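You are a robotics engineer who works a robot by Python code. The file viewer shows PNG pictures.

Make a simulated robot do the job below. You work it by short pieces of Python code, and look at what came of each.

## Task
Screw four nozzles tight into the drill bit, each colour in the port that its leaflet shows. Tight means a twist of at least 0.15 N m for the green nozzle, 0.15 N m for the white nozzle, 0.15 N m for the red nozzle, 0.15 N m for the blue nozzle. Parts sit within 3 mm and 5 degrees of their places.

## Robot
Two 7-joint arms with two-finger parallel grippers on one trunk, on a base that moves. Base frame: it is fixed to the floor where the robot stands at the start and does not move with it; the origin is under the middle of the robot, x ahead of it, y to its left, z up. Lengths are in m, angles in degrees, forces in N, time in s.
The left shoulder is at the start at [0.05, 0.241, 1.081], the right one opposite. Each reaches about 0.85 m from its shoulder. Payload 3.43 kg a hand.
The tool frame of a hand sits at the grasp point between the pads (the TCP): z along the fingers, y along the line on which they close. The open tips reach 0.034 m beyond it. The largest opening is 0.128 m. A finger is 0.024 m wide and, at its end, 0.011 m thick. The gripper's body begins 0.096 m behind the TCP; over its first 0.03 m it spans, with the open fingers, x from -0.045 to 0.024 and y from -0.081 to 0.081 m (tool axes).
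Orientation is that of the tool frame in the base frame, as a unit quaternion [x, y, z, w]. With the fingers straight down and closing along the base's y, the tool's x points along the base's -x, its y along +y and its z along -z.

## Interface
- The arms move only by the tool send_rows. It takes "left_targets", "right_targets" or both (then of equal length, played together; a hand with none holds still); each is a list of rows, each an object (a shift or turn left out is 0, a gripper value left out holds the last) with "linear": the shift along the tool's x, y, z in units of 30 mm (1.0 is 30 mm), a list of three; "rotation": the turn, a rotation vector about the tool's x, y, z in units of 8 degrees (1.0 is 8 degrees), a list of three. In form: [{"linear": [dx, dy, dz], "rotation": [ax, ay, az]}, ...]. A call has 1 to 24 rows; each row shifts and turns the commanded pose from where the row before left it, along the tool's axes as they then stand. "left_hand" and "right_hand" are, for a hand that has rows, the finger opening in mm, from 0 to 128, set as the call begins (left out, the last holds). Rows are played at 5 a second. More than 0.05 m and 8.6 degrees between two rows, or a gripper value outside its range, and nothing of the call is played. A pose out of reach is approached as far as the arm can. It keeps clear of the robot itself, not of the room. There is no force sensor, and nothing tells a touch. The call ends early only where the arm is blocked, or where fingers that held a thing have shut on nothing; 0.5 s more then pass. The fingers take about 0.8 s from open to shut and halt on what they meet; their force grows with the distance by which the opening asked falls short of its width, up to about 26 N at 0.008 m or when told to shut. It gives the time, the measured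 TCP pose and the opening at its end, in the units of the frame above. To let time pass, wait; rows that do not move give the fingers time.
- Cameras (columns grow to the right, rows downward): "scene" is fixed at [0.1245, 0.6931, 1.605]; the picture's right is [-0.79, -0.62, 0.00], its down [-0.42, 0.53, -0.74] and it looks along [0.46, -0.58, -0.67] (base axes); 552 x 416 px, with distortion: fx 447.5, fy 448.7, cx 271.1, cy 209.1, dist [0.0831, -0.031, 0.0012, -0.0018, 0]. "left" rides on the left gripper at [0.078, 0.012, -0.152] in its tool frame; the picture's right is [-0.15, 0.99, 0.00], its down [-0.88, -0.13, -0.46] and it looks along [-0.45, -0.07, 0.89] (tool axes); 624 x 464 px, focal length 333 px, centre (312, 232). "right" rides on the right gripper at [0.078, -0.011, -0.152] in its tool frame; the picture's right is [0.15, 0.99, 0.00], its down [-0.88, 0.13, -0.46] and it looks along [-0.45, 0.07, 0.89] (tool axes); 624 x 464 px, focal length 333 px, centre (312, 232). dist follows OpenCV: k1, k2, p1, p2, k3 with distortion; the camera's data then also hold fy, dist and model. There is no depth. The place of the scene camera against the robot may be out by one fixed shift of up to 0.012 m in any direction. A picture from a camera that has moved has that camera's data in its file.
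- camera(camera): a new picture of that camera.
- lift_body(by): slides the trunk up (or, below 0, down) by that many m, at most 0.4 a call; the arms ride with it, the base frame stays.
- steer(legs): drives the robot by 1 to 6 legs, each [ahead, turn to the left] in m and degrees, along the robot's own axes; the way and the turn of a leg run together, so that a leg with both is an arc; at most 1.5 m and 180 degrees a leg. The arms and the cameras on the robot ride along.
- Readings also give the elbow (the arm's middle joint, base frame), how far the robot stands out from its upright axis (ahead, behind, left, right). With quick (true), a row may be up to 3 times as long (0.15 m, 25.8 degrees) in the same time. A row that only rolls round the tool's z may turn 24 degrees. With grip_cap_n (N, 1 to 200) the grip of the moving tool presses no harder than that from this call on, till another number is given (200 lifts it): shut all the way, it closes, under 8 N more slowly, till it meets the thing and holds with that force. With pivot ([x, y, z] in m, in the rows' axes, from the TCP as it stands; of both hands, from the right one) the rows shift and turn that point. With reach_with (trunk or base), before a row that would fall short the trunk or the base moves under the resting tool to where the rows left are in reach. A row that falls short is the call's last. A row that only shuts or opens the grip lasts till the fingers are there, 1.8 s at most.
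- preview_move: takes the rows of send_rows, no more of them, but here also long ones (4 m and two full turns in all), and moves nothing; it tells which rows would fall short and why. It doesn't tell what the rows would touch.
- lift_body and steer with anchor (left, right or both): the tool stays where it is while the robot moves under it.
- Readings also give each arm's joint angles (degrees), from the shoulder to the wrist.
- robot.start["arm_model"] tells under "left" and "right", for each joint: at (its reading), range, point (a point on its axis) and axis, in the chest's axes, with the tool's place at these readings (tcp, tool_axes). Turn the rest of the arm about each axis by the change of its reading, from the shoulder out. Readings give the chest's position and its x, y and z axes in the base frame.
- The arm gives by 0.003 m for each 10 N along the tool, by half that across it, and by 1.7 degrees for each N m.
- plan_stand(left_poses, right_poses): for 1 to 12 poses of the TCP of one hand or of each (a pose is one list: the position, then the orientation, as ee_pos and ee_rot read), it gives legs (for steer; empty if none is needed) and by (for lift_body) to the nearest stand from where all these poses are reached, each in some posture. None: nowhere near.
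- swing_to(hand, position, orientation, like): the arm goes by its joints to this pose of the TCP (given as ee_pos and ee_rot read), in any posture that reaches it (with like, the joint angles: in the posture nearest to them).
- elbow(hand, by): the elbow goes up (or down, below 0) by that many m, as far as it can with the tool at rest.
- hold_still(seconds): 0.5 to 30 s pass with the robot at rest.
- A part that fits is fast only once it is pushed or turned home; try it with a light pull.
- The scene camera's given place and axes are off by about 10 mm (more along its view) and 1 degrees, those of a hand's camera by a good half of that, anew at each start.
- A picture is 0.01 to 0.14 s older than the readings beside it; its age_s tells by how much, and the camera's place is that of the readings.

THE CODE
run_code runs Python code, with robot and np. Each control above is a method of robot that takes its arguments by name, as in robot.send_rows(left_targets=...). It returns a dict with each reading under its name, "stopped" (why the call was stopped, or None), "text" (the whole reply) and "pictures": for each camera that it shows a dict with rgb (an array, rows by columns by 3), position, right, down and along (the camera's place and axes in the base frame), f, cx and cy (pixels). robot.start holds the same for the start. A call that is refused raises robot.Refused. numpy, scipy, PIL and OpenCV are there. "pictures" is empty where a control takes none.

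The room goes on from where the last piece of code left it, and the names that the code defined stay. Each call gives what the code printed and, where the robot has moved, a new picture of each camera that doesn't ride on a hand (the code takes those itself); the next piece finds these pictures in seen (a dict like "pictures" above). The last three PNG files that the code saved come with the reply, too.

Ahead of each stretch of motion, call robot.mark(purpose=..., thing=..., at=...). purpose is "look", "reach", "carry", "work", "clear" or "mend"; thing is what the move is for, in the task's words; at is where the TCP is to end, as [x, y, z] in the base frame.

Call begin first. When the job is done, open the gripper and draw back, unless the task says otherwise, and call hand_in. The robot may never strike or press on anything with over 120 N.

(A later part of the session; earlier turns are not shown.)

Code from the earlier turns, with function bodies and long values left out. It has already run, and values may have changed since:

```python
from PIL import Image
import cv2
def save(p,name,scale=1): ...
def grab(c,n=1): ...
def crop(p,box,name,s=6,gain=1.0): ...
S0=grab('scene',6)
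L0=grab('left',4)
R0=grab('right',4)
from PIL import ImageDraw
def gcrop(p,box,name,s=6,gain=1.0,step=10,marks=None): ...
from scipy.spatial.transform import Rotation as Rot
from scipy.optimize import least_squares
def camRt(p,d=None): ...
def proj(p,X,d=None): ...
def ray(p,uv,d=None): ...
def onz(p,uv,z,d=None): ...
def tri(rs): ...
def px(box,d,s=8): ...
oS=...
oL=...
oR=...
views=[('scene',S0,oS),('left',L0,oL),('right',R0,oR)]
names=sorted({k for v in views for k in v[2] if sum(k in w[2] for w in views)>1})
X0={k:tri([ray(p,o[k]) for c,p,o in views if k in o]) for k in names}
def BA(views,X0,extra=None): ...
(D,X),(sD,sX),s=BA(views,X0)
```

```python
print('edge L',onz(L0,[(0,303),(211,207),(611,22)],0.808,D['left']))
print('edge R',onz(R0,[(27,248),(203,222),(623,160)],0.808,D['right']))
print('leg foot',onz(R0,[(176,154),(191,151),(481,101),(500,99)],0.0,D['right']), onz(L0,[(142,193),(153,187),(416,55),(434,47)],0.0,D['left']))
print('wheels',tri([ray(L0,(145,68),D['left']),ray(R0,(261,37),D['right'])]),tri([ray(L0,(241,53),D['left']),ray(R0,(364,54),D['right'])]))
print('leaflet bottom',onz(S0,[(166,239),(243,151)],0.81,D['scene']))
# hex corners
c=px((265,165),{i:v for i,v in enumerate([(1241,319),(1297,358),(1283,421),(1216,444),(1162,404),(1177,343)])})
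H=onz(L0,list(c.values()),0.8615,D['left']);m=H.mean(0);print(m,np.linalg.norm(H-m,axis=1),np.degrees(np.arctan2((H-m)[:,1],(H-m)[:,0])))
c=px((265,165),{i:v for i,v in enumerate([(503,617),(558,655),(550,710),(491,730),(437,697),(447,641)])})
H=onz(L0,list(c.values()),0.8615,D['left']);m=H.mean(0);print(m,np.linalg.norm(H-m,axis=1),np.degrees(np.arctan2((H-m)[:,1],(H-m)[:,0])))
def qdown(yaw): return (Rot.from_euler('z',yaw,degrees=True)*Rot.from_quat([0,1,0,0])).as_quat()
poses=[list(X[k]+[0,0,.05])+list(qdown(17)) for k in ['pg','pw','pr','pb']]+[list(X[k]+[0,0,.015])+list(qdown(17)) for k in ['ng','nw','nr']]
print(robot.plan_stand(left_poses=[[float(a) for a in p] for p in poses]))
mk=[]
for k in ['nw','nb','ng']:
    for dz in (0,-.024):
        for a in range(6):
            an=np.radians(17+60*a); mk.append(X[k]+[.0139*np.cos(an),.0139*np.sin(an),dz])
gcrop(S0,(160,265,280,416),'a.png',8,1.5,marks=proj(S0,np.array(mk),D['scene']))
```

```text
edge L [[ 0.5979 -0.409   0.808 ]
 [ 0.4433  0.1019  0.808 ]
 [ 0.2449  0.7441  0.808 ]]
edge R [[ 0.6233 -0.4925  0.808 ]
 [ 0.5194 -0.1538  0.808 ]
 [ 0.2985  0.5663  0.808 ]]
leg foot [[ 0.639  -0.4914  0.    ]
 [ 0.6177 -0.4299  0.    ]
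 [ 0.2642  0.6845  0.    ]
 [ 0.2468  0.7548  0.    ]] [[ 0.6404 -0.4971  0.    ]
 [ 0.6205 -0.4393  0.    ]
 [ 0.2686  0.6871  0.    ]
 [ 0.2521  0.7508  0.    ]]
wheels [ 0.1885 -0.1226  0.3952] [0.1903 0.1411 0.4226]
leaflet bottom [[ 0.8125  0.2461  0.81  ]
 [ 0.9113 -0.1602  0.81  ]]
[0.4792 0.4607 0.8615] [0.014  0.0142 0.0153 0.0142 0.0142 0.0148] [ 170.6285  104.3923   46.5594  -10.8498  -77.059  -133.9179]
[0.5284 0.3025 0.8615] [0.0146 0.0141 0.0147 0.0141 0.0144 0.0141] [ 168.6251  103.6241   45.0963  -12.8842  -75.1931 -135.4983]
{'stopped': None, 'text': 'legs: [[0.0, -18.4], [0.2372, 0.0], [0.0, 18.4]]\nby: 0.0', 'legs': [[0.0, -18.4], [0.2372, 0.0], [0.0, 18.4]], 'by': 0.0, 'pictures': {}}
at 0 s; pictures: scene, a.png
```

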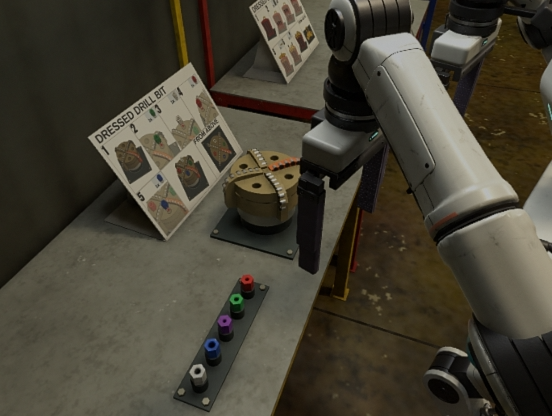

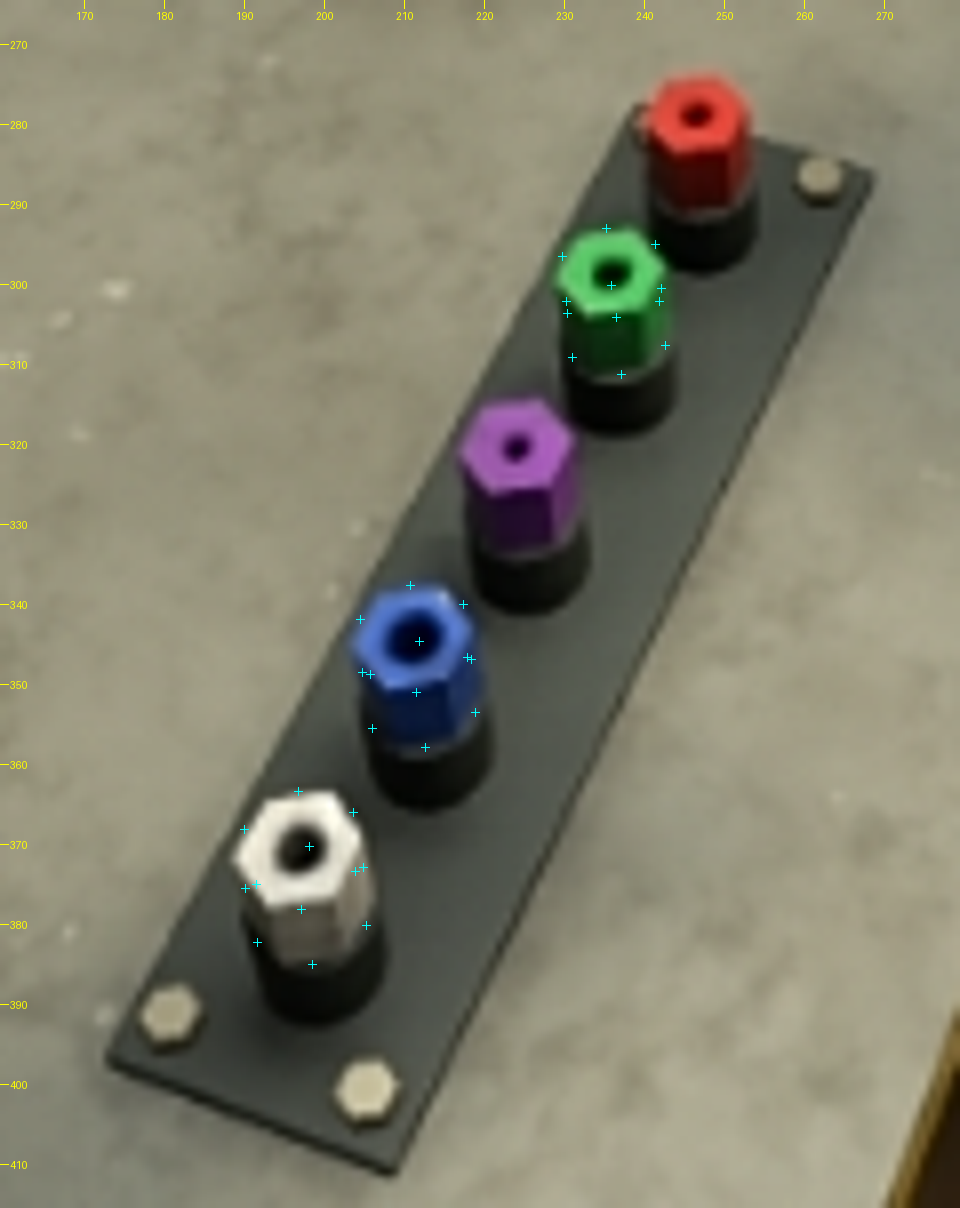

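```python
AM=robot.start['arm_model']['left']
def fk(q,AM=AM):
    R=np.eye(3);t=np.zeros(3);pts=[]
    for i in range(7):
        p=np.array(AM['point'][i]);a=np.array(AM['axis'][i]);a=a/np.linalg.norm(a)
        pts.append(R@p+t)
        Ri=Rot.from_rotvec(a*np.radians(q[i]-AM['at'][i])).as_matrix()
        t=t+R@(p-Ri@p);R=R@Ri
    return R@np.array(AM['tcp'])+t,R@np.array(AM['tool_axes']).T,np.array(pts)
rng=np.array(AM['range'])
def ik(pos,yaw,q0):
    Rt=Rot.from_quat(qdown(yaw)).as_matrix()
    lo=rng[:,0].copy();hi=rng[:,1].copy();lo[6]=-999;hi[6]=999
    def f(q):
        p,R,_=fk(q); return np.r_[(p-pos)*1000,Rot.from_matrix(R@Rt.T).as_rotvec()*300,(q-q0)[:6]*0.02]
    s=least_squares(f,np.clip(q0,lo+.1,hi-.1),bounds=(lo,hi)); return s.x,np.linalg.norm(s.fun[:6])
im=Image.fromarray(R0['rgb']).resize((1248,928));dr=ImageDraw.Draw(im)
for (a,th),col in zip([(0.14,-25),(0.12,-30),(0.12,-20),(0.10,-35),(0.16,-18)],['red','yellow','cyan','white','lime']):
    t=np.radians(th);b=np.array([a*np.sin(t)/t,a*(1-np.cos(t))/t,0]);Rb=Rot.from_euler('z',t).as_matrix()
    print('arc',a,th,b,'right finger',Rb@[.304,.019+.075,1.2]+b, col)
    for k in ['ng','nw','nr','pg','pw','pr','pb']:
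        loc=Rb.T@(X[k]+[0,0,.015 if k[0]=='n' else .07]-b)
        q,e=ik(loc-[0,0,1.0802],0-th,np.array(AM['at']))
        el=Rb@(fk(q)[2][3]+[0,0,1.08])+b
        print('  ',k,q.round(0),round(e,1),el.round(2))
        if k[0]=='p':
            u=proj(R0,Rb.T@(X[k]-b),D['right'])[0]*2; dr.ellipse([u[0]-5,u[1]-5,u[0]+5,u[1]+5],outline=col);dr.text(tuple(u+5),k,fill=col)
im.save('a.png')
```

```text
arc 0.14 -25 [ 0.1356 -0.0301  0.    ] right finger [ 0.4508 -0.0733  1.2   ] red
   ng [ -50.   60.   72.  133.  -93.  115. -140.] 0.0 [0.31 0.46 0.99]
   nw [  30.  147.  -78.  117.  -50.   49. -194.] 0.0 [0.25 0.39 1.3 ]
   nr [ -34.   67.   54.  134.  -92.  115. -128.] 0.0 [0.36 0.45 0.99]
   pg [ -40.  147.   48.   84.  -49.   87. -120.] 0.0 [0.52 0.23 1.28]
   pw [ -34.  143.   35.   81.  -47.   85. -134.] 0.0 [0.5  0.26 1.28]
   pr [ -22.  132.   33.  101.  -51.   87. -124.] 0.0 [0.46 0.33 1.27]
   pb [ -25.  141.   40.  104.  -46.   82. -115.] 0.0 [0.47 0.28 1.3 ]
arc 0.12 -30 [ 0.1146 -0.0307  0.    ] right finger [ 0.4249 -0.1013  1.2   ] yellow
   ng [ -56.   55.   79.  130.  -94.  115. -143.] 0.0 [0.3  0.45 0.99]
   nw [  41.  147.  -83.  113.  -57.   56. -191.] 0.0 [0.23 0.39 1.27]
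   nr [ -45.   63.   66.  132.  -93.  115. -131.] 0.0 [0.35 0.44 0.99]
   pg [ -34.  145.   37.   85.  -46.   84. -124.] 0.0 [0.5  0.22 1.29]
   pw [ -32.  138.   31.   81.  -50.   87. -134.] 0.0 [0.5  0.26 1.27]
   pr [ -17.  126.   29.  101.  -55.   91. -124.] 0.0 [0.46 0.33 1.26]
   pb [ -22.  135.   36.  105.  -49.   85. -114.] 0.0 [0.47 0.29 1.28]
arc 0.12 -20 [ 0.1176 -0.0207  0.    ] right finger [ 0.4354 -0.0364  1.2   ] cyan
   ng [ -30.   70.   49.  128.  -94.  114. -136.] 0.0 [0.32 0.48 0.99]
   nw [  22.  141.  -65.  116.  -50.   50. -188.] 0.0 [0.25 0.41 1.3 ]
   nr [ -22.   83.   33.  128.  -89.  102. -125.] 0.0 [0.36 0.48 1.05]
   pg [ -66.  147.   87.   76.  -73.  103. -115.] 12.2 [0.53 0.25 1.19]
   pw [ -51.  147.   57.   69.  -57.   94. -133.] 0.0 [0.5  0.26 1.24]
   pr [ -30.  142.   37.   92.  -47.   84. -130.] 0.0 [0.44 0.31 1.29]
   pb [ -36.  147.   49.   95.  -47.   84. -117.] 0.0 [0.46 0.28 1.29]
arc 0.1 -35 [ 0.0939 -0.0296  0.    ] right finger [ 0.3968 -0.127   1.2   ] white
   ng [ -60.   50.   84.  128.  -95.  115. -147.] 0.0 [0.29 0.44 0.99]
   nw [  77.  147.  -85.  110.  -81.   85. -182.] 0.1 [0.18 0.43 1.14]
   nr [ -53.   58.   74.  130.  -94.  115. -135.] 0.0 [0.34 0.43 0.99]
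   pg [ -31.  139.   33.   85.  -49.   86. -124.] 0.0 [0.5  0.22 1.28]
   pw [ -28.  132.   28.   80.  -53.   90. -134.] 0.0 [0.5  0.26 1.26]
   pr [ -11.  120.   25.  100.  -59.   95. -124.] 0.0 [0.47 0.33 1.23]
   pb [ -18.  129.   32.  105.  -53.   89. -114.] 0.0 [0.47 0.29 1.27]
arc 0.16 -18 [ 0.1574 -0.0249  0.    ] right finger [ 0.4755 -0.0295  1.2   ] lime
   ng [ -34.   67.   54.  134.  -92.  115. -135.] 0.0 [0.32 0.48 0.99]
   nw [  25.  144.  -68.  120.  -52.   49. -190.] 0.0 [0.25 0.41 1.3 ]
   nr [ -24.   79.   36.  134.  -89.  105. -123.] 0.0 [0.37 0.48 1.03]
   pg [ -66.  147.   89.   83.  -71.  103. -109.] 9.0 [0.56 0.26 1.19]
   pw [ -45.  147.   52.   79.  -53.   90. -129.] 0.0 [0.52 0.28 1.26]
   pr [ -27.  141.   39.   99.  -47.   83. -126.] 0.0 [0.46 0.32 1.3 ]
   pb [ -34.  147.   51.  102.  -46.   82. -113.] 0.0 [0.48 0.29 1.3 ]
at 0 s; pictures: a.png
```

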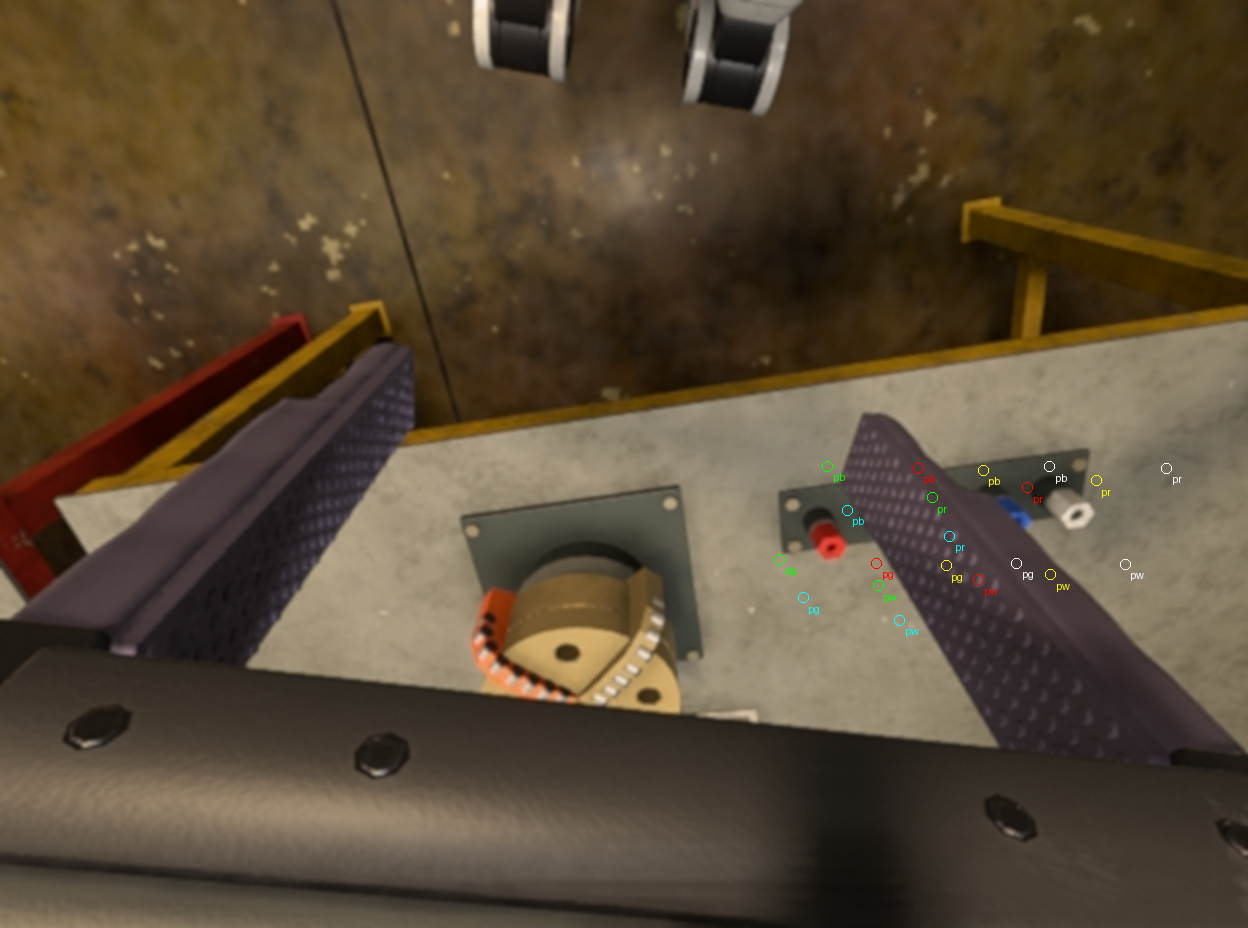

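```python
def Rd(yaw): return Rot.from_quat(qdown(yaw)).as_matrix()
def longrows(p0,y0,wps):
    rows=[];p=np.array(p0,float);y=y0
    for p1,y1 in wps:
        n=max(1,int(np.ceil(abs(y1-y)/170)))
        pa,ya=p.copy(),y
        for i in range(1,n+1):
            pn=pa+(np.array(p1)-pa)*i/n;yn=ya+(y1-ya)*i/n
            rows.append({'linear':[float(a) for a in Rd(y).T@(pn-p)/.03],'rotation':[0,0,float(-(yn-y)/8)]});p,y=pn,yn
    return rows
Z=np.array([0,0,1.])
for a,th in [(0.10,-35),(0.08,-35),(0.12,-30),(0.14,-25)]:
    t=np.radians(th);b=np.array([a*np.sin(t)/t,a*(1-np.cos(t))/t,0]);Rb=Rot.from_euler('z',t).as_matrix()
    L=lambda v:Rb.T@(v-b)
    for ks in (['g','w'],['r','b']):
        w=[]
        for k in ks:
            w+=[(L(X['n'+k]+.12*Z),107-th),(L(X['n'+k]+.015*Z),107-th),(L(X['n'+k]+.19*Z),107-th),(L(X['p'+k]+.10*Z),107-th),(L(X['p'+k]+.035*Z),107-th),(L(X['p'+k]+.10*Z),107-th)]
        w+=[(L(X['nr']+.12*Z),107-th),(L(X['nr']+.015*Z),107-th)]
        r=robot.preview_move(left_targets=longrows(robot.start['left_ee_pos'],0,w))
        print(a,th,ks,r['text'])
print(r.keys())
```

```text
0.1 -35 ['g', 'w'] every row is in reach
0.1 -35 ['r', 'b'] every row is in reach
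0.08 -35 ['g', 'w'] every row is in reach
0.08 -35 ['r', 'b'] every row is in reach
0.12 -30 ['g', 'w'] every row is in reach
0.12 -30 ['r', 'b'] every row is in reach
0.14 -25 ['g', 'w'] every row is in reach
0.14 -25 ['r', 'b'] every row is in reach
dict_keys(['stopped', 'text', 'every row is in reach', 'pictures'])
at 0 s; pictures: scene
```

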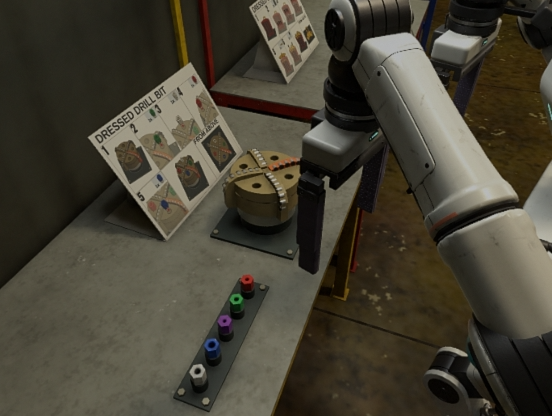

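```python
a,th=0.10,-35
t=np.radians(th);b=np.array([a*np.sin(t)/t,a*(1-np.cos(t))/t,0]);Rb=Rot.from_euler('z',t).as_matrix()
L=lambda v:Rb.T@(v-b)
for k in 'gwrb':
    w=[(L(X['n'+k]+.12*Z),107-th),(L(X['n'+k]+.015*Z),107-th),(L(X['n'+k]+.19*Z),107-th),(L(X['p'+k]+.10*Z),280-th),(L(X['p'+k]+.055*Z),280-th),(L(X['p'+k]+.04*Z),-35-th)]
    print(k,robot.preview_move(left_targets=longrows(robot.start['left_ee_pos'],0,w))['text'])
print(Rb@np.array(robot.start['left_ee_pos'])+b)
```

```text
g every row is in reach
w every row is in reach
r every row is in reach
b every row is in reach
[0.5267 0.0485 1.2177]
at 0 s; pictures: scene
```

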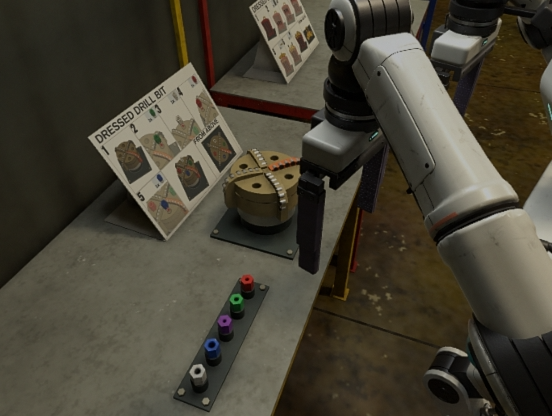

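```python
robot.mark(purpose='reach',thing='green nozzle',at=[0.527,0.049,1.218])
st=robot.steer(legs=[[0.10,-35]])
print(st['text'])
S1=grab('scene',3); L1=grab('left',6); R1=grab('right',6)
for p in (S1,L1,R1): print({k:v for k,v in p.items() if k!='rgb'})
save(L1,'a.png',2);save(R1,'b.png',2)
```

```text
clock: 2.4
left_ee_pos: [0.5276, 0.0495, 1.2169]
left_ee_rot: [0.3, 0.954, 0.0, -0.001]
left_grip_width: 0.1281
left_joint angles: [-2.6, 137.4, 40.5, 89.8, -36.6, 114.0, -148.6]
left_elbow: [0.411, 0.287, 1.318]
right_ee_pos: [0.3541, -0.1885, 1.2214]
right_ee_rot: [0.3, 0.954, 0.001, 0.001]
right_grip_width: 0.1281
right_joint angles: [138.6, 3.9, -78.6, 70.0, -44.9, 115.2, -98.2]
right_elbow: [0.1629, -0.3745, 1.316]
trunk travel left (down, up): [-0.252, 0.149]
robot x, y, heading: [0.094, -0.0242, -34.9]
stands out: [0.358, 0.28, 0.516, 0.308]
chest position: [0.0933, -0.03, 1.0805]
chest axes: [[0.8197, -0.5728, -0.0002], [0.5728, 0.8197, 0.0001], [0.0001, -0.0002, 1.0]]
diff 0.7981915993125233
diff 12.623792320586501
diff 1.2953829575596818
{'position': array([0.1245, 0.6931, 1.605 ]), 'right': array([-0.7854, -0.619 ,  0.    ]), 'down': array([-0.4167,  0.5286, -0.7395]), 'along': array([ 0.4578, -0.5808, -0.6731]), 'f': 447.5, 'cx': 271.1, 'cy': 209.1, 'fy': 448.7, 'dist': array([ 0.0831, -0.031 ,  0.0012, -0.0018,  0.    ]), 'model': 'radial', 'age_s': 0.042}
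{'position': array([0.4711, 0.1022, 1.3699]), 'right': array([0.6854, 0.7281, 0.0002]), 'down': array([ 0.648 , -0.6102,  0.4556]), 'along': array([ 0.3318, -0.3122, -0.8902]), 'f': 332.6, 'cx': 312.0, 'cy': 232.0, 'age_s': 0.041}
{'position': array([ 0.2838, -0.1538,  1.3725]), 'right': array([0.446 , 0.8951, 0.0011]), 'down': array([ 0.7971, -0.3978,  0.4543]), 'along': array([ 0.4071, -0.2018, -0.8909]), 'f': 332.6, 'cx': 312.0, 'cy': 232.0, 'age_s': 0.049}
at 2 s; pictures: scene, a.png, b.png
```

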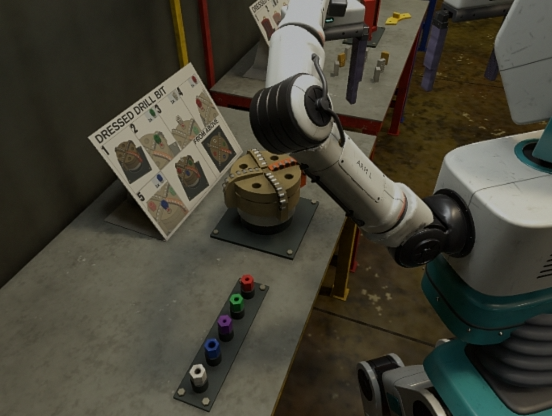

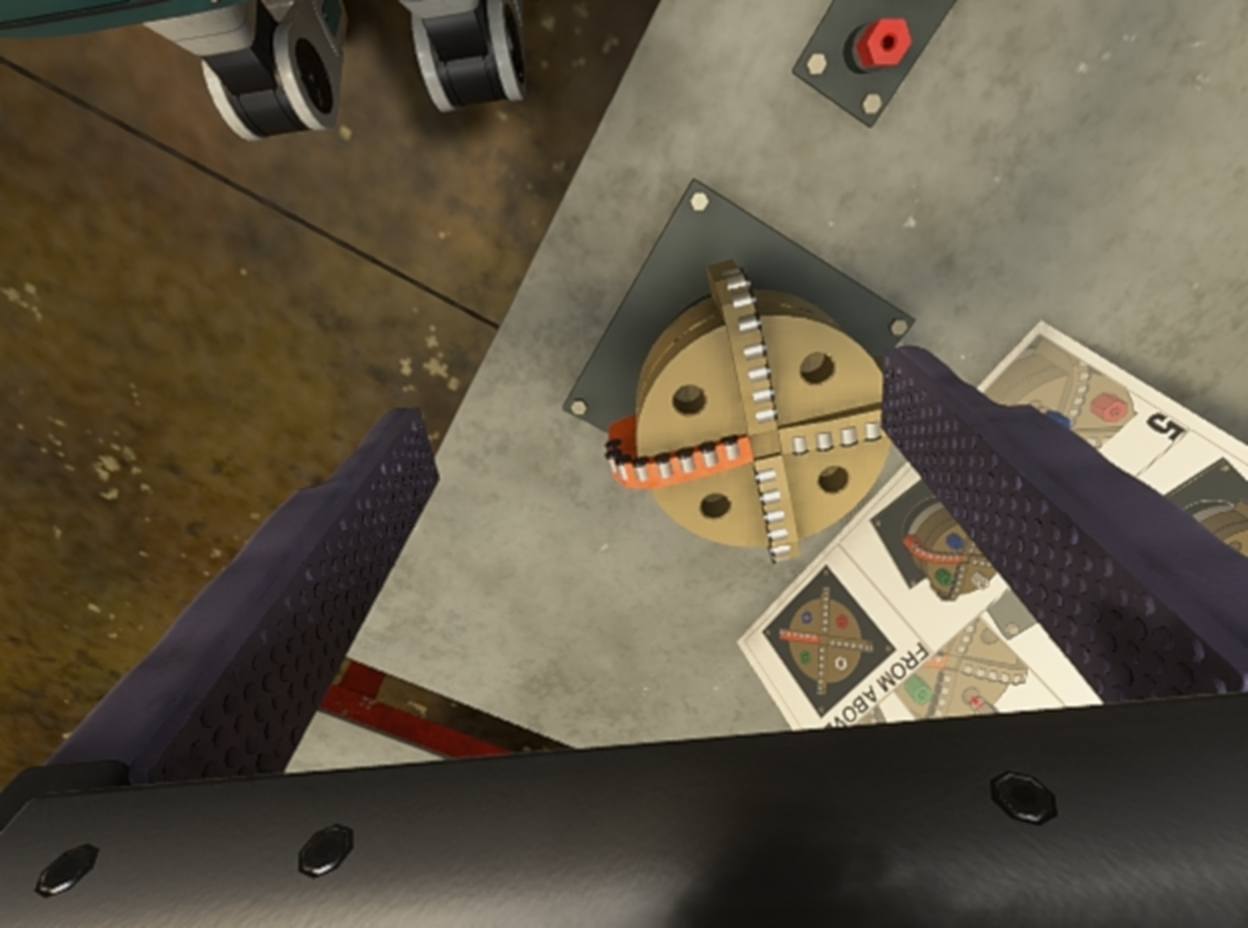

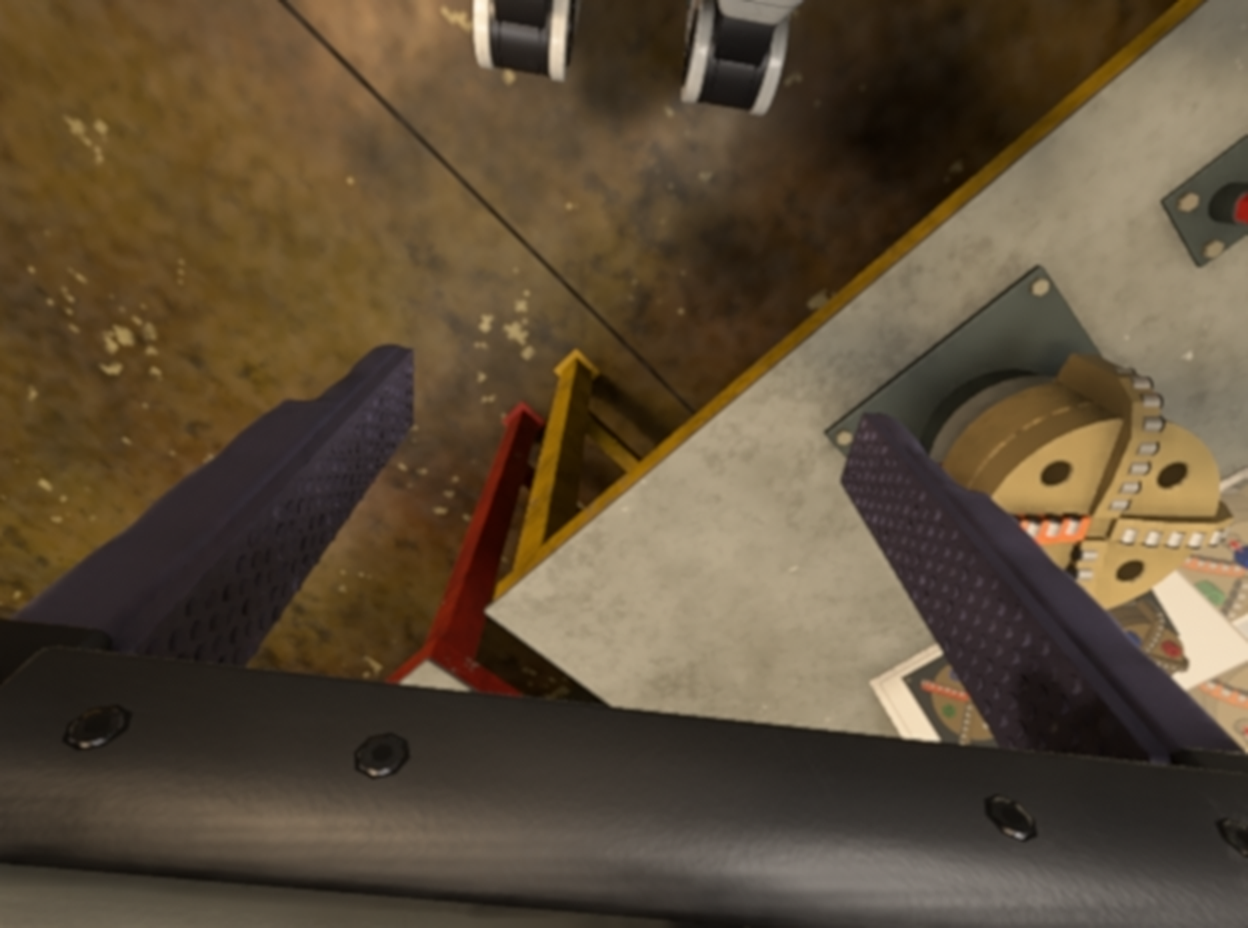

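```python
from scipy.ndimage import map_coordinates, gaussian_filter1d
def gray(p,ch=None):
    a=p['rgb'].astype(float)
    return a.mean(2) if ch is None else a@np.array(ch,float)
def samp(G,p,Xs,d):
    uv=proj(p,Xs.reshape(-1,3),d); return map_coordinates(G,[uv[:,1],uv[:,0]],order=1,mode='nearest').reshape(Xs.shape[:-1])
def circ(p,d,C,r,sign,search=.005,ch=None,ret=False):
    # sign +1: dark inside
    G=gray(p,ch);C=np.array(C,float);an=np.linspace(0,2*np.pi,48,endpoint=False);U=np.c_[np.cos(an),np.sin(an),0*an]
    g=np.arange(-search,search+1e-9,.0005);O=np.array([[a,b,0] for a in g for b in g])
    w=min(.0015,r*.45)
    sc=sign*(samp(G,p,C+O[:,None]+U*(r+w),d)-samp(G,p,C+O[:,None]+U*(r-w),d))
    sc=np.sign(sc)*np.sqrt(np.abs(sc))
    C=C+O[sc.mean(1).argmax()]
    for it in range(3):
        w=min(.003,r*.7);rr=np.linspace(r-w,r+w,41)
        pr=samp(G,p,C+U[:,None,:]*rr[None,:,None],d)
        gr=np.clip(sign*gaussian_filter1d(pr,2,axis=1,order=1),0,None)
        gr=np.clip(gr-.4*gr.max(1,keepdims=True),0,None)+1e-9
        re=(gr*rr).sum(1)/gr.sum(1);E=U[:,:2]*re[:,None]
        s=least_squares(lambda x:(np.linalg.norm(E-x[:2],axis=1)-x[2])*1000,[0,0,r],loss='cauchy',f_scale=.25,x_scale=.001)
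        C[:2]+=s.x[:2];r=s.x[2]
    return proj(p,C,d)[0],C,r,np.sqrt(np.mean(s.fun**2))
RAD=dict(pr=.0095,pg=.0095,pb=.0095,pw=.0095,nr=.004,ng=.0047,np_=.0033,nb=.0066,nw=.0055,r1=.0065,r2=.0065,r3=.0065,r4=.0065,bnl=.0065,bfl=.0065,bnr=.0065)
CH=dict(nr=(1,0,0),ng=(0,1,0),nb=(0,0,1),np_=(.5,0,.5))
X['r4']=X['r1']+X['r3']-X['r2']; X['bnr']=onz(R0,px((220,230),{0:(130,284)})[0],X['bnl'][2],D['right'])[0]
def observe(c,p,ks,search=.006,show=True):
    o={}
    for k in ks:
        uv,C,r,e=circ(p,D[c],X[k],RAD[k],1 if k[0] in 'pn' else -1,search,CH.get(k))
        if show: print('  ',c,k,uv.round(2),'off mm',((C-X[k])*1000).round(1)[:2],'r',round(r*1000,2),'e',round(e,2))
        o[k]=uv
    return o
NZ=['nr','ng','np_','nb','nw'];PT=['pg','pw','pr','pb']
views=[('scene',S1,observe('scene',S1,NZ+['pw','pr','pb','r1','r2','r3','bnl','bfl','bnr'])),
       ('scene',S0,observe('scene',S0,['pg'])),
       ('left',L0,observe('left',L0,NZ+['pr','pg','r1','r2','bnl','bfl'])),
       ('right',R0,observe('right',R0,['nr','nw','pb','pr','r1','r2','r4','bnl','bnr'])),
       ('left',L1,observe('left',L1,['nr']+PT+['r1','r4','bnl','bnr','bfl'],.009)),
       ('right',R1,observe('right',R1,['pb','pr','pw','r1','r4','bnl'],.009))]
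X.pop('sp',None)
(D,X),(sD,sX),s=BA(views,X)
print(s.cost,len(s.fun))
for c in D: print(c,D[c],sD[c])
for k in X: print(k,X[k],sX[k])
for stt,p in ((robot.start,L0),(st,L1)):
    Rt=Rot.from_quat(stt['left_ee_rot']).as_matrix();Rc,tc=camRt(p)
    print(Rt.T@(tc-stt['left_ee_pos']),(Rt.T@Rc).T.ravel())
print(st['left_ee_rot'],robot.camera(camera='left')['text'])
gcrop(L1,(290,120,460,290),'a.png',6)
```

```text
scene nr [246.66 278.95] off mm [-0.4  0.4] r 3.88 e 0.21
   scene ng [235.98 298.81] off mm [-0.5  0.4] r 4.64 e 0.16
   scene np_ [224.11 320.61] off mm [-0.5  0.5] r 3.08 e 0.14
   scene nb [211.4  344.32] off mm [-0.4 -0.1] r 6.47 e 0.21
   scene nw [197.21 370.78] off mm [-0.4 -0.2] r 5.41 e 0.13
   scene pw [242.98 165.93] off mm [-0.4  0.6] r 10.2 e 0.35
   scene pr [255.96 185.22] off mm [0.  0.5] r 10.19 e 0.44
   scene pb [288.37 176.1 ] off mm [-0.2  0.1] r 10.2 e 0.32
   scene r1 [262.05 286.53] off mm [-0.5  0.3] r 5.79 e 0.41
   scene r2 [205.32 400.6 ] off mm [-0.  -0.1] r 6.0 e 0.21
   scene r3 [180.8 391.1] off mm [ 0.1 -0.1] r 5.94 e 0.2
   scene bnl [289.42 251.26] off mm [-0.5 -0.4] r 5.89 e 0.38
   scene bfl [215.43 230.97] off mm [-0.7  0.2] r 5.69 e 0.36
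   scene bnr [313.52 200.98] off mm [-0.9 -0.7] r 6.05 e 0.56
   scene pg [273.94 157.63] off mm [-0.2  0.2] r 9.97 e 0.33
   left nr [298.21 259.9 ] off mm [ 0.4 -0.3] r 3.75 e 0.09
   left ng [326.47 248.54] off mm [0.1 0.1] r 4.3 e 0.24
   left np_ [355.63 236.9 ] off mm [-0.1 -0.2] r 2.83 e 0.17
   left nb [386.37 224.67] off mm [-0.1  0.2] r 6.09 e 0.3
   left nw [418.02 212.21] off mm [0.3 0.1] r 5.44 e 0.16
   left pr [212.05 354.68] off mm [0.3 0.3] r 9.6 e 0.35
   left pg [156.14 374.61] off mm [ 0.4 -0.1] r 9.8 e 0.28
   left r1 [281.95 242.14] off mm [0.4 0.1] r 6.16 e 0.19
   left r2 [420.91 184.36] off mm [0.3 0.4] r 6.22 e 0.18
   left bnl [221.93 256.02] off mm [ 0.  -0.1] r 6.11 e 0.18
   left bfl [270.78 326.31] off mm [ 0.6 -0.1] r 6.12 e 0.4
   right nr [415.16 273.41] off mm [ 0.1 -0.1] r 3.44 e 0.12
   right nw [538.   256.98] off mm [-0.3  0. ] r 4.43 e 0.28
   right pb [283.25 326.1 ] off mm [0.2 0.1] r 9.65 e 0.34
   right pr [323.92 347.79] off mm [0.3 0. ] r 9.66 e 0.28
   right r1 [395.88 252.04] off mm [0.3 0.3] r 6.51 e 0.15
   right r2 [539.08 231.79] off mm [-0.6 -0.5] r 5.94 e 0.56
   right r4 [396.87 272.8 ] off mm [-0.  -0.1] r 6.11 e 0.45
   right bnl [334.63 251.32] off mm [0.3 0.3] r 6.24 e 0.13
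   right bnr [235.66 265.12] off mm [ 0.3 -0.2] r 6.14 e 0.28
   left nr [443.59  20.93] off mm [7.8 1.8] r 3.89 e 0.09
   left pg [357.05 252.49] off mm [8.3 0.4] r 10.27 e 0.3
   left pw [416.18 239.3 ] off mm [8.8 0.7] r 10.42 e 0.28
   left pr [407.97 183.66] off mm [7.7 1.6] r 10.63 e 0.32
   left pb [344.17 199.63] off mm [7.7 1.1] r 10.67 e 0.21
   left r1 [408.01  31.53] off mm [7.5 2.1] r 6.27 e 0.21
   left r4 [435.68  51.44] off mm [8.  2.2] r 6.2 e 0.16
   left bnl [349.27 100.33] off mm [7.4 1.5] r 6.18 e 0.21
   left bnr [288.86 203.49] off mm [ 7.9 -0.2] r 6.16 e 0.22
   left bfl [449.1  163.29] off mm [8.7 1.9] r 6.15 e 0.16
   right pb [527.49 236.27] off mm [4.  2.7] r 9.89 e 0.31
   right pr [585.61 237.22] off mm [4.  2.3] r 9.84 e 0.31
   right pw [564.51 285.04] off mm [3.7 2.2] r 9.63 e 0.2
   right r1 [594.3  100.78] off mm [4.1 2.9] r 6.45 e 0.28
   right r4 [606.63 124.16] off mm [3.6 2.4] r 6.09 e 0.39
   right bnl [519.98 143.32] off mm [4.1 2.9] r 6.31 e 0.19
34.686862345687736 134
scene [ 0.0009 -0.0003 -0.011   0.0092 -0.0109  0.005 ] [0.0047 0.0047 0.0049 0.0039 0.0041 0.0038]
left [-0.0037  0.0011  0.0058 -0.0124  0.0006 -0.0126] [0.0028 0.0021 0.0031 0.0022 0.0028 0.0032]
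right [-0.002   0.0063  0.0028  0.0014 -0.0005  0.0054] [0.0018 0.002  0.0031 0.0022 0.0029 0.0031]
bfl [0.7424 0.1571 0.8146] [0.0048 0.003  0.0048]
bnl [0.552  0.0973 0.8146] [0.0035 0.0023 0.0048]
bnr [ 0.6127 -0.0932  0.8126] [0.0038 0.0021 0.0053]
nb [0.5044 0.4088 0.8542] [0.0037 0.0037 0.0046]
ng [0.538  0.3021 0.8542] [0.0037 0.0032 0.0046]
np_ [0.5213 0.3554 0.8541] [0.0037 0.0035 0.0046]
nr [0.5552 0.2487 0.8542] [0.0036 0.003  0.0046]
nw [0.4883 0.462  0.8542] [0.0037 0.004  0.0046]
pb [0.6202 0.0146 0.9598] [0.0036 0.0022 0.0042]
pg [ 0.6947 -0.0245  0.9597] [0.004  0.0024 0.0042]
pr [0.6588 0.0881 0.9597] [0.0039 0.0025 0.0042]
pw [0.7328 0.0498 0.9597] [0.0044 0.0026 0.0042]
r1 [0.539  0.2178 0.81  ] [0.0035 0.0028 0.0048]
r2 [0.457  0.4785 0.8099] [0.0036 0.0041 0.0048]
r3 [0.5049 0.4936 0.8099] [0.004  0.0043 0.0048]
r4 [0.5871 0.2329 0.8094] [0.0039 0.003  0.005 ]
[ 0.0771  0.0107 -0.1512] [-0.1446  0.9895 -0.0012 -0.8812 -0.1293 -0.4547 -0.4501 -0.0647  0.8906]
[ 0.0768  0.0108 -0.1529] [-0.1454  0.9894 -0.0011 -0.8798 -0.1298 -0.4572 -0.4525 -0.0655  0.8894]
[0.3, 0.954, 0.0, -0.001] taken
at 2 s; pictures: a.png
```

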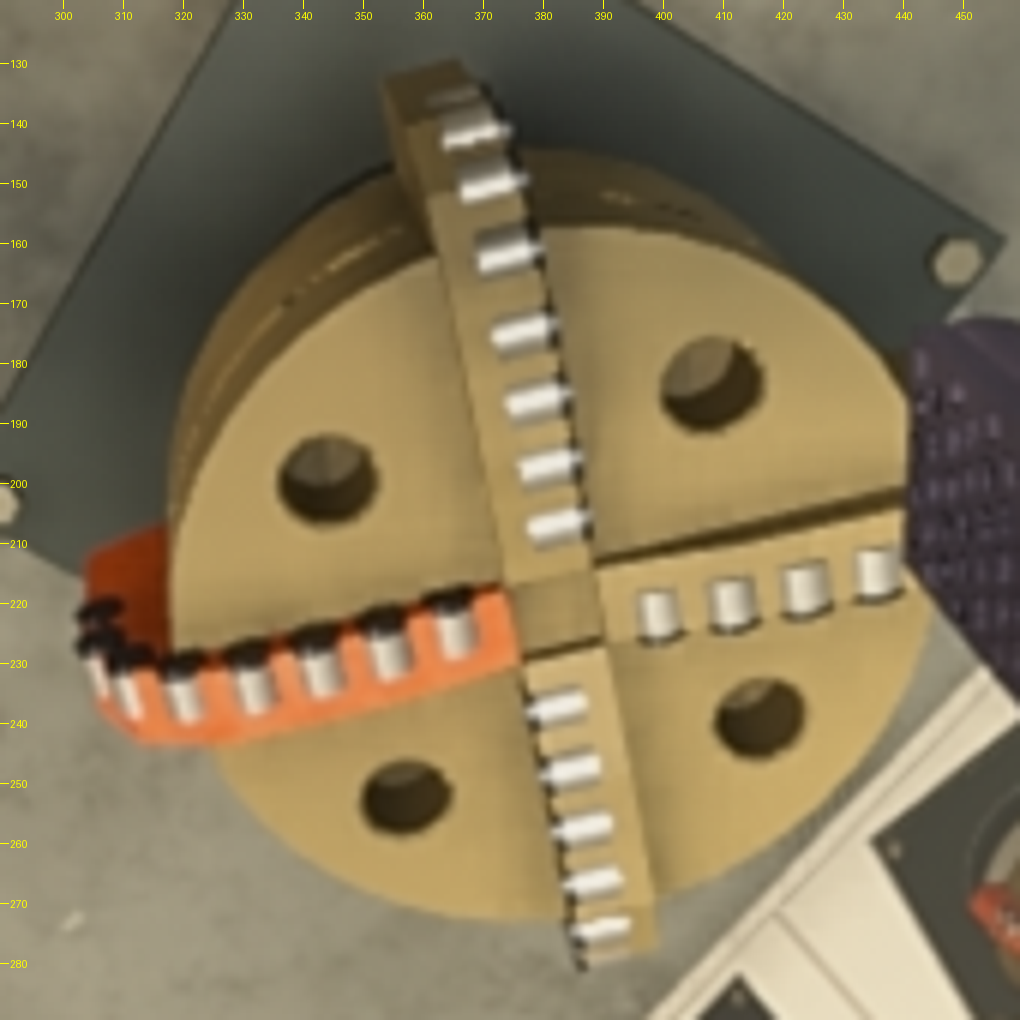

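```python
def yaw_of(q):
    R=Rot.from_quat(q).as_matrix(); return np.degrees(np.arctan2(-R[0,1],R[1,1]))
cmd={'p':np.array([0.5276,0.0490,1.2173]),'y':-34.9}
LOG=[]
def mkrows(pts):
    rows=[];p,y=cmd['p'],cmd['y']
    for pn,yn in pts:
        rows.append({'linear':[float(a) for a in Rd(y).T@(np.array(pn)-p)/.03],'rotation':[0.,0.,float(-(yn-y)/8)]});p,y=np.array(pn),yn
    return rows
def report(r):
    R=Rot.from_quat(r['left_ee_rot']).as_matrix()
    print('t',r['clock'],'stopped',r['stopped'],'pos',r['left_ee_pos'],'err mm',((np.array(r['left_ee_pos'])-cmd['p'])*1000).round(1),'yaw',round(cmd['y'],1),'yawerr',round((yaw_of(r['left_ee_rot'])-cmd['y']+180)%360-180,2),'tilt',np.degrees(R[:2,2]).round(2),'grip',r['left_grip_width'],'q',r['left_joint angles'],'chest',r['chest position'])
def play(pts,hand=None,cap=None,check=True):
    global st
    rows=mkrows(pts);kw={}
    if hand is not None: kw['left_hand']=hand
    if cap is not None: kw['grip_cap_n']=cap
    if check:
        pv=robot.preview_move(left_targets=rows)
        if not pv['text'].startswith('every row is in reach'): raise RuntimeError(pv['text'])
    st=robot.send_rows(left_targets=rows,**kw)
    cmd['p']=np.array(pts[-1][0],float);cmd['y']=pts[-1][1]
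    LOG.append((cmd['p'].copy(),cmd['y'],{k:v for k,v in st.items() if k!='pictures'}))
    report(st)
    if st['stopped']: print(st['text']); raise RuntimeError('stopped')
    return st
def ease(n,a=.25):
    u=(np.arange(n)+.5)/n;v=np.minimum(1,np.minimum(u,1-u)/a);return np.cumsum(v)/v.sum()
def path(ctrl,y1=None,step=.035,dy=16,n=None,yspan=(0,1)):
    # Bezier through control points, eased
    P=np.array([cmd['p']]+[np.array(c,float) for c in ctrl]);y0=cmd['y'];y1=y0 if y1 is None else y1
    u=np.linspace(0,1,400)[:,None,None];Q=P[None]
    while Q.shape[1]>1: Q=Q[:,:-1]*(1-u)+Q[:,1:]*u
    Q=Q[:,0];s=np.r_[0,np.cumsum(np.linalg.norm(np.diff(Q,axis=0),axis=1))]+np.linspace(0,1e-9,400)
    if n is None: n=int(min(24,max(2,np.ceil(max(s[-1]/step,abs(y1-y0)/dy/(yspan[1]-yspan[0]))/.75))))
    return [(np.array([np.interp(e*s[-1],s,Q[:,i]) for i in range(3)]),y0+(y1-y0)*float(np.clip((e-yspan[0])/(yspan[1]-yspan[0]),0,1))) for e in ease(n)]
tgt=np.array([X['ng'][0],X['ng'][1],1.03])
robot.mark(purpose='reach',thing='green nozzle',at=[float(a) for a in tgt])
play(path([tgt+[0,0,.10],tgt],107.3),hand=50)
print(st['pictures'].keys())
L2=grab('left',6);save(L2,'a.png',2);st2=st
```

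```text
Traceback (most recent call last):
  File "code12", line 40, in <module>
    play(path([tgt+[0,0,.10],tgt],107.3),hand=50)
    ~~~~^^^^^^^^^^^^^^^^^^^^^^^^^^^^^^^^^^^^^^^^^
  File "code12", line 22, in play
    st=robot.send_rows(left_targets=rows,**kw)
Refused: row 3 steps farther than a row can; nothing moved
at 2 s; pictures: scene
```

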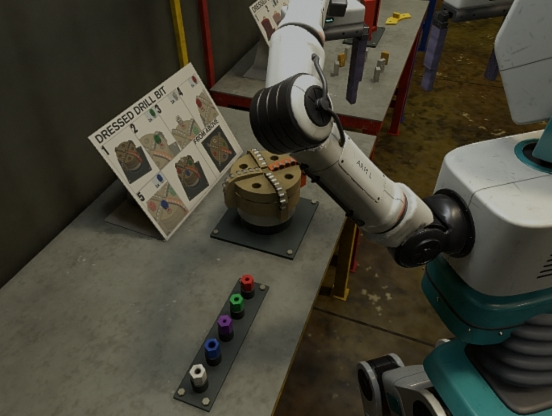

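```python
def path(ctrl,y1=None,step=.035,dy=8.4,n=None,yspan=(0,1),a=.15):
    P=np.array([cmd['p']]+[np.array(c,float) for c in ctrl]);y0=cmd['y'];y1=y0 if y1 is None else y1
    u=np.linspace(0,1,400)[:,None,None];Q=np.repeat(P[None],400,0)
    while Q.shape[1]>1: Q=Q[:,:-1]*(1-u)+Q[:,1:]*u
    Q=Q[:,0];s=np.r_[0,np.cumsum(np.linalg.norm(np.diff(Q,axis=0),axis=1))]+np.linspace(0,1e-9,400)
    if n is None: n=int(max(2,np.ceil(max(s[-1]/step,abs(y1-y0)/dy/(yspan[1]-yspan[0]))/(1-a))))
    return [(np.array([np.interp(e*s[-1],s,Q[:,i]) for i in range(3)]),y0+(y1-y0)*float(np.clip((e-yspan[0])/(yspan[1]-yspan[0]),0,1))) for e in ease(n,a)]
robot.mark(purpose='reach',thing='green nozzle',at=[float(a) for a in tgt])
play(path([tgt+[0,0,.10],tgt],107.3),hand=50)
print(st['pictures'].keys())
L2=grab('left',6);save(L2,'a.png',2);st2=st
```

```text
t 6.6 stopped None pos [0.5383, 0.3017, 1.0293] err mm [ 0.3 -0.4 -0.7] yaw 107.3 yawerr -0.21 tilt [-0.09  0.07] grip 0.0505 q [52.8, 137.6, -42.0, 115.0, -57.2, 95.9, -47.4] chest [0.0934, -0.0288, 1.0803]
dict_keys([])
diff 5.971971245947539
at 7 s; pictures: scene, a.png
```

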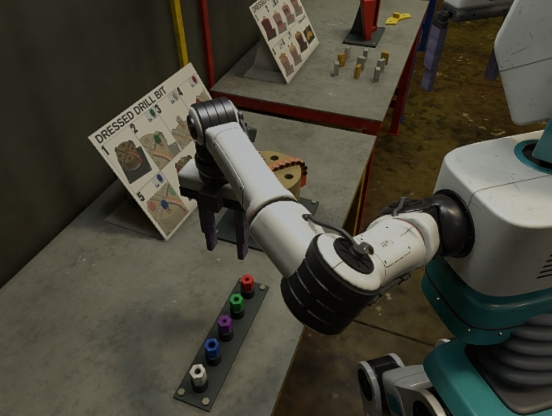

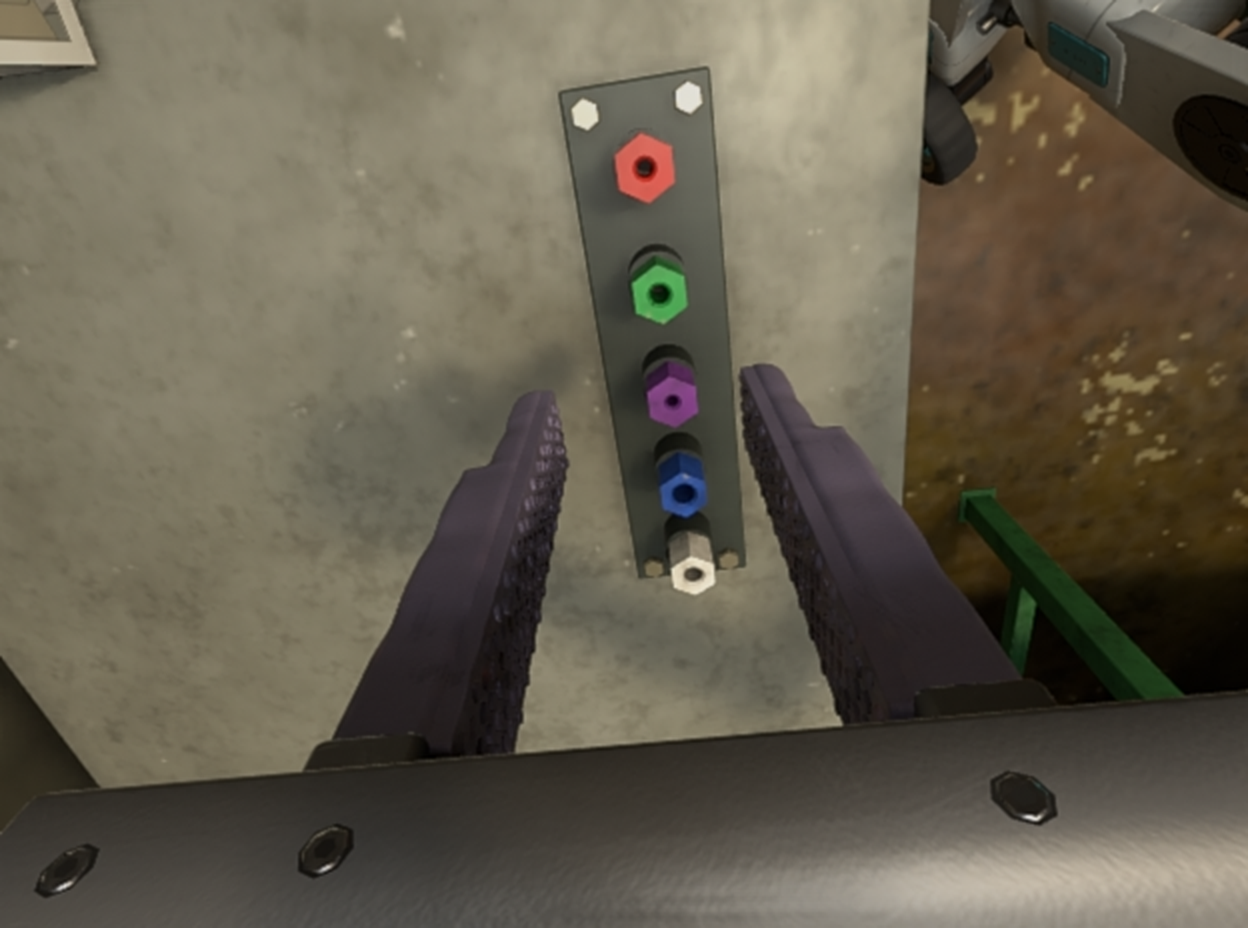

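```python
Rn=np.array([[-0.145,0.9894,-0.001],[-0.8806,-0.1296,-0.4558],[-0.451,-0.065,0.890]]).T;U_,_,V_=np.linalg.svd(Rn);Rn=U_@V_
tn=np.array([0.0773,0.0112,-0.152])
def fuse(p,stt,cp=None,cy=None):
    # camera pose from mean of the available tool pose estimates
    Rc,tc=camRt(p);R1_=Rc@Rn.T;ps=[tc-R1_@tn,np.array(stt['left_ee_pos'])];Rs=[R1_,Rot.from_quat(stt['left_ee_rot']).as_matrix()]
    if cp is not None: ps.append(cp);Rs.append(Rd(cy))
    R=Rot.from_matrix(np.array(Rs)).mean().as_matrix();t=np.mean(ps,0)
    q=dict(p);q['position']=t+R@tn;q['right'],q['down'],q['along']=(R@Rn).T;q['tR']=R;q['tp']=t
    return q
L0f=fuse(L0,robot.start);L1f=fuse(L1,{'left_ee_pos':[0.5276,0.0495,1.2169],'left_ee_rot':[0.3,0.954,0.0,-0.001]});L2f=fuse(L2,st2,cmd['p'],cmd['y'])
views[2]=('left',L0f,views[2][2]);views[4]=('left',L1f,views[4][2])
views.append(('left',L2f,observe('left',L2f,NZ+['r1','r2','r3','r4'],.012)))
def BA(views,X0,extra=None):
    names=sorted(X0); ci={'scene':0,'left':1,'right':2};nv=len(views);o0=18+3*len(names)
    def un(x): return {c:x[6*i:6*i+6] for c,i in ci.items()},{k:x[18+3*i:21+3*i] for i,k in enumerate(names)}
    def f(x):
        D,X=un(x); r=[]
        for j,(c,p,o) in enumerate(views):
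            ks=[k for k in o if k in X];e=x[o0+6*j:o0+6*j+6]
            r+=list(((proj(p,np.array([X[k] for k in ks]),D[c]+(e if c!='scene' else 0))-np.array([o[k] for k in ks]))/np.array([[.15 if k[0] in 'np' else .3] for k in ks])).ravel())
            r+=list(e/np.array([.0004]*3+[.001]*3)/(1 if c=='left' else 1.5))
        r+=list(D['scene']/np.array([.009,.009,.012,.012,.012,.012]))
        for c in('left','right'): r+=list(D[c]/np.array([.0035,.0035,.005,.008,.008,.008]))
        for g in (['nr','ng','np_','nb','nw'],['pr','pg','pb','pw'],['r1','r2','r3','r4'],['bnl','bfl','bnr']):
            z=np.array([X[k][2] for k in g]); r+=list((z-z.mean())/.0002)
        if extra: r+=list(extra(D,X))
        return np.array(r)
    s=least_squares(f,np.r_[np.zeros(18),np.concatenate([X0[k] for k in names]),np.zeros(6*nv)],x_scale=.001)
    C=np.sqrt(np.diag(np.linalg.inv(s.jac.T@s.jac)))
    return un(s.x),un(C),s
def runBA(extra=None):
    global D,X,sD,sX,s
    (D,X),(sD,sX),s=BA(views,X,extra)
    print('cost',s.cost,len(s.fun)-len(s.x))
    for c in D: print(c,D[c],sD[c])
    for k in X:
        if k[0] in 'npt' or k in('r1',): print(k,X[k],sX[k])
runBA()
tp=lambda p,v:np.atleast_2d(v)@p['tR'].T+p['tp']
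def fmarks(p,w): return proj(p,tp(p,np.array([[x,y*w/2,z] for x in(-.012,.012) for y in(-1,1) for z in(.034,.02,0,-.02)])),D['left'])
gcrop(L2f,(230,160,430,300),'a.png',6,1.5,marks=fmarks(L2f,.0505))
gcrop(L1f,(150,150,520,320),'b.png',4,1.5,marks=fmarks(L1f,.1281))
```

```text
left nr [322.18  83.42] off mm [-13.2  -0.4] r 4.22 e 0.1
   left ng [329.41 146.52] off mm [-12.8  -0. ] r 5.07 e 0.21
   left np_ [335.8  199.96] off mm [-13.1   0.1] r 3.32 e 0.16
   left nb [341.51 246.38] off mm [-13.5   0.7] r 6.44 e 0.16
   left nw [346.06 286.74] off mm [-14.3   1.5] r 5.44 e 0.33
   left r1 [343.73  48.39] off mm [-13.6  -0.6] r 6.22 e 0.24
   left r2 [352.43 282.26] off mm [-0.8  8.4] r 5.21 e 1.12
   left r3 [326.4 283.9] off mm [-14.4   1.8] r 6.15 e 0.33
   left r4 [292.07  56.82] off mm [-13.3  -0.4] r 6.22 e 0.26
cost 360.62253141084256 88
scene [ 0.0137 -0.0109 -0.0081  0.0008 -0.0167  0.0077] [0.003  0.0037 0.0026 0.0031 0.003  0.0025]
left [-0.0111  0.0008  0.0044 -0.0084  0.007  -0.0122] [0.0009 0.0016 0.0028 0.0017 0.0019 0.0021]
right [-0.0047  0.0006  0.0009 -0.0038  0.0045  0.0039] [0.0014 0.0018 0.0029 0.0023 0.0024 0.0021]
nb [0.4974 0.4038 0.8624] [0.0006 0.0005 0.0033]
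ng [0.5311 0.2988 0.8622] [0.0005 0.0005 0.0033]
np_ [0.5144 0.3512 0.8622] [0.0006 0.0005 0.0033]
nr [0.5478 0.2463 0.8622] [0.0005 0.0005 0.0033]
nw [0.481  0.4564 0.8626] [0.0007 0.0006 0.0033]
pb [0.6119 0.0145 0.9658] [0.0007 0.0006 0.0033]
pg [ 0.685  -0.0231  0.9656] [0.0009 0.0008 0.0033]
pr [0.65   0.0873 0.9657] [0.0007 0.0006 0.0033]
pw [0.7232 0.0497 0.9657] [0.0009 0.0008 0.0033]
r1 [0.5318 0.2157 0.8168] [0.0005 0.0005 0.0033]
at 7 s; pictures: a.png, b.png
```

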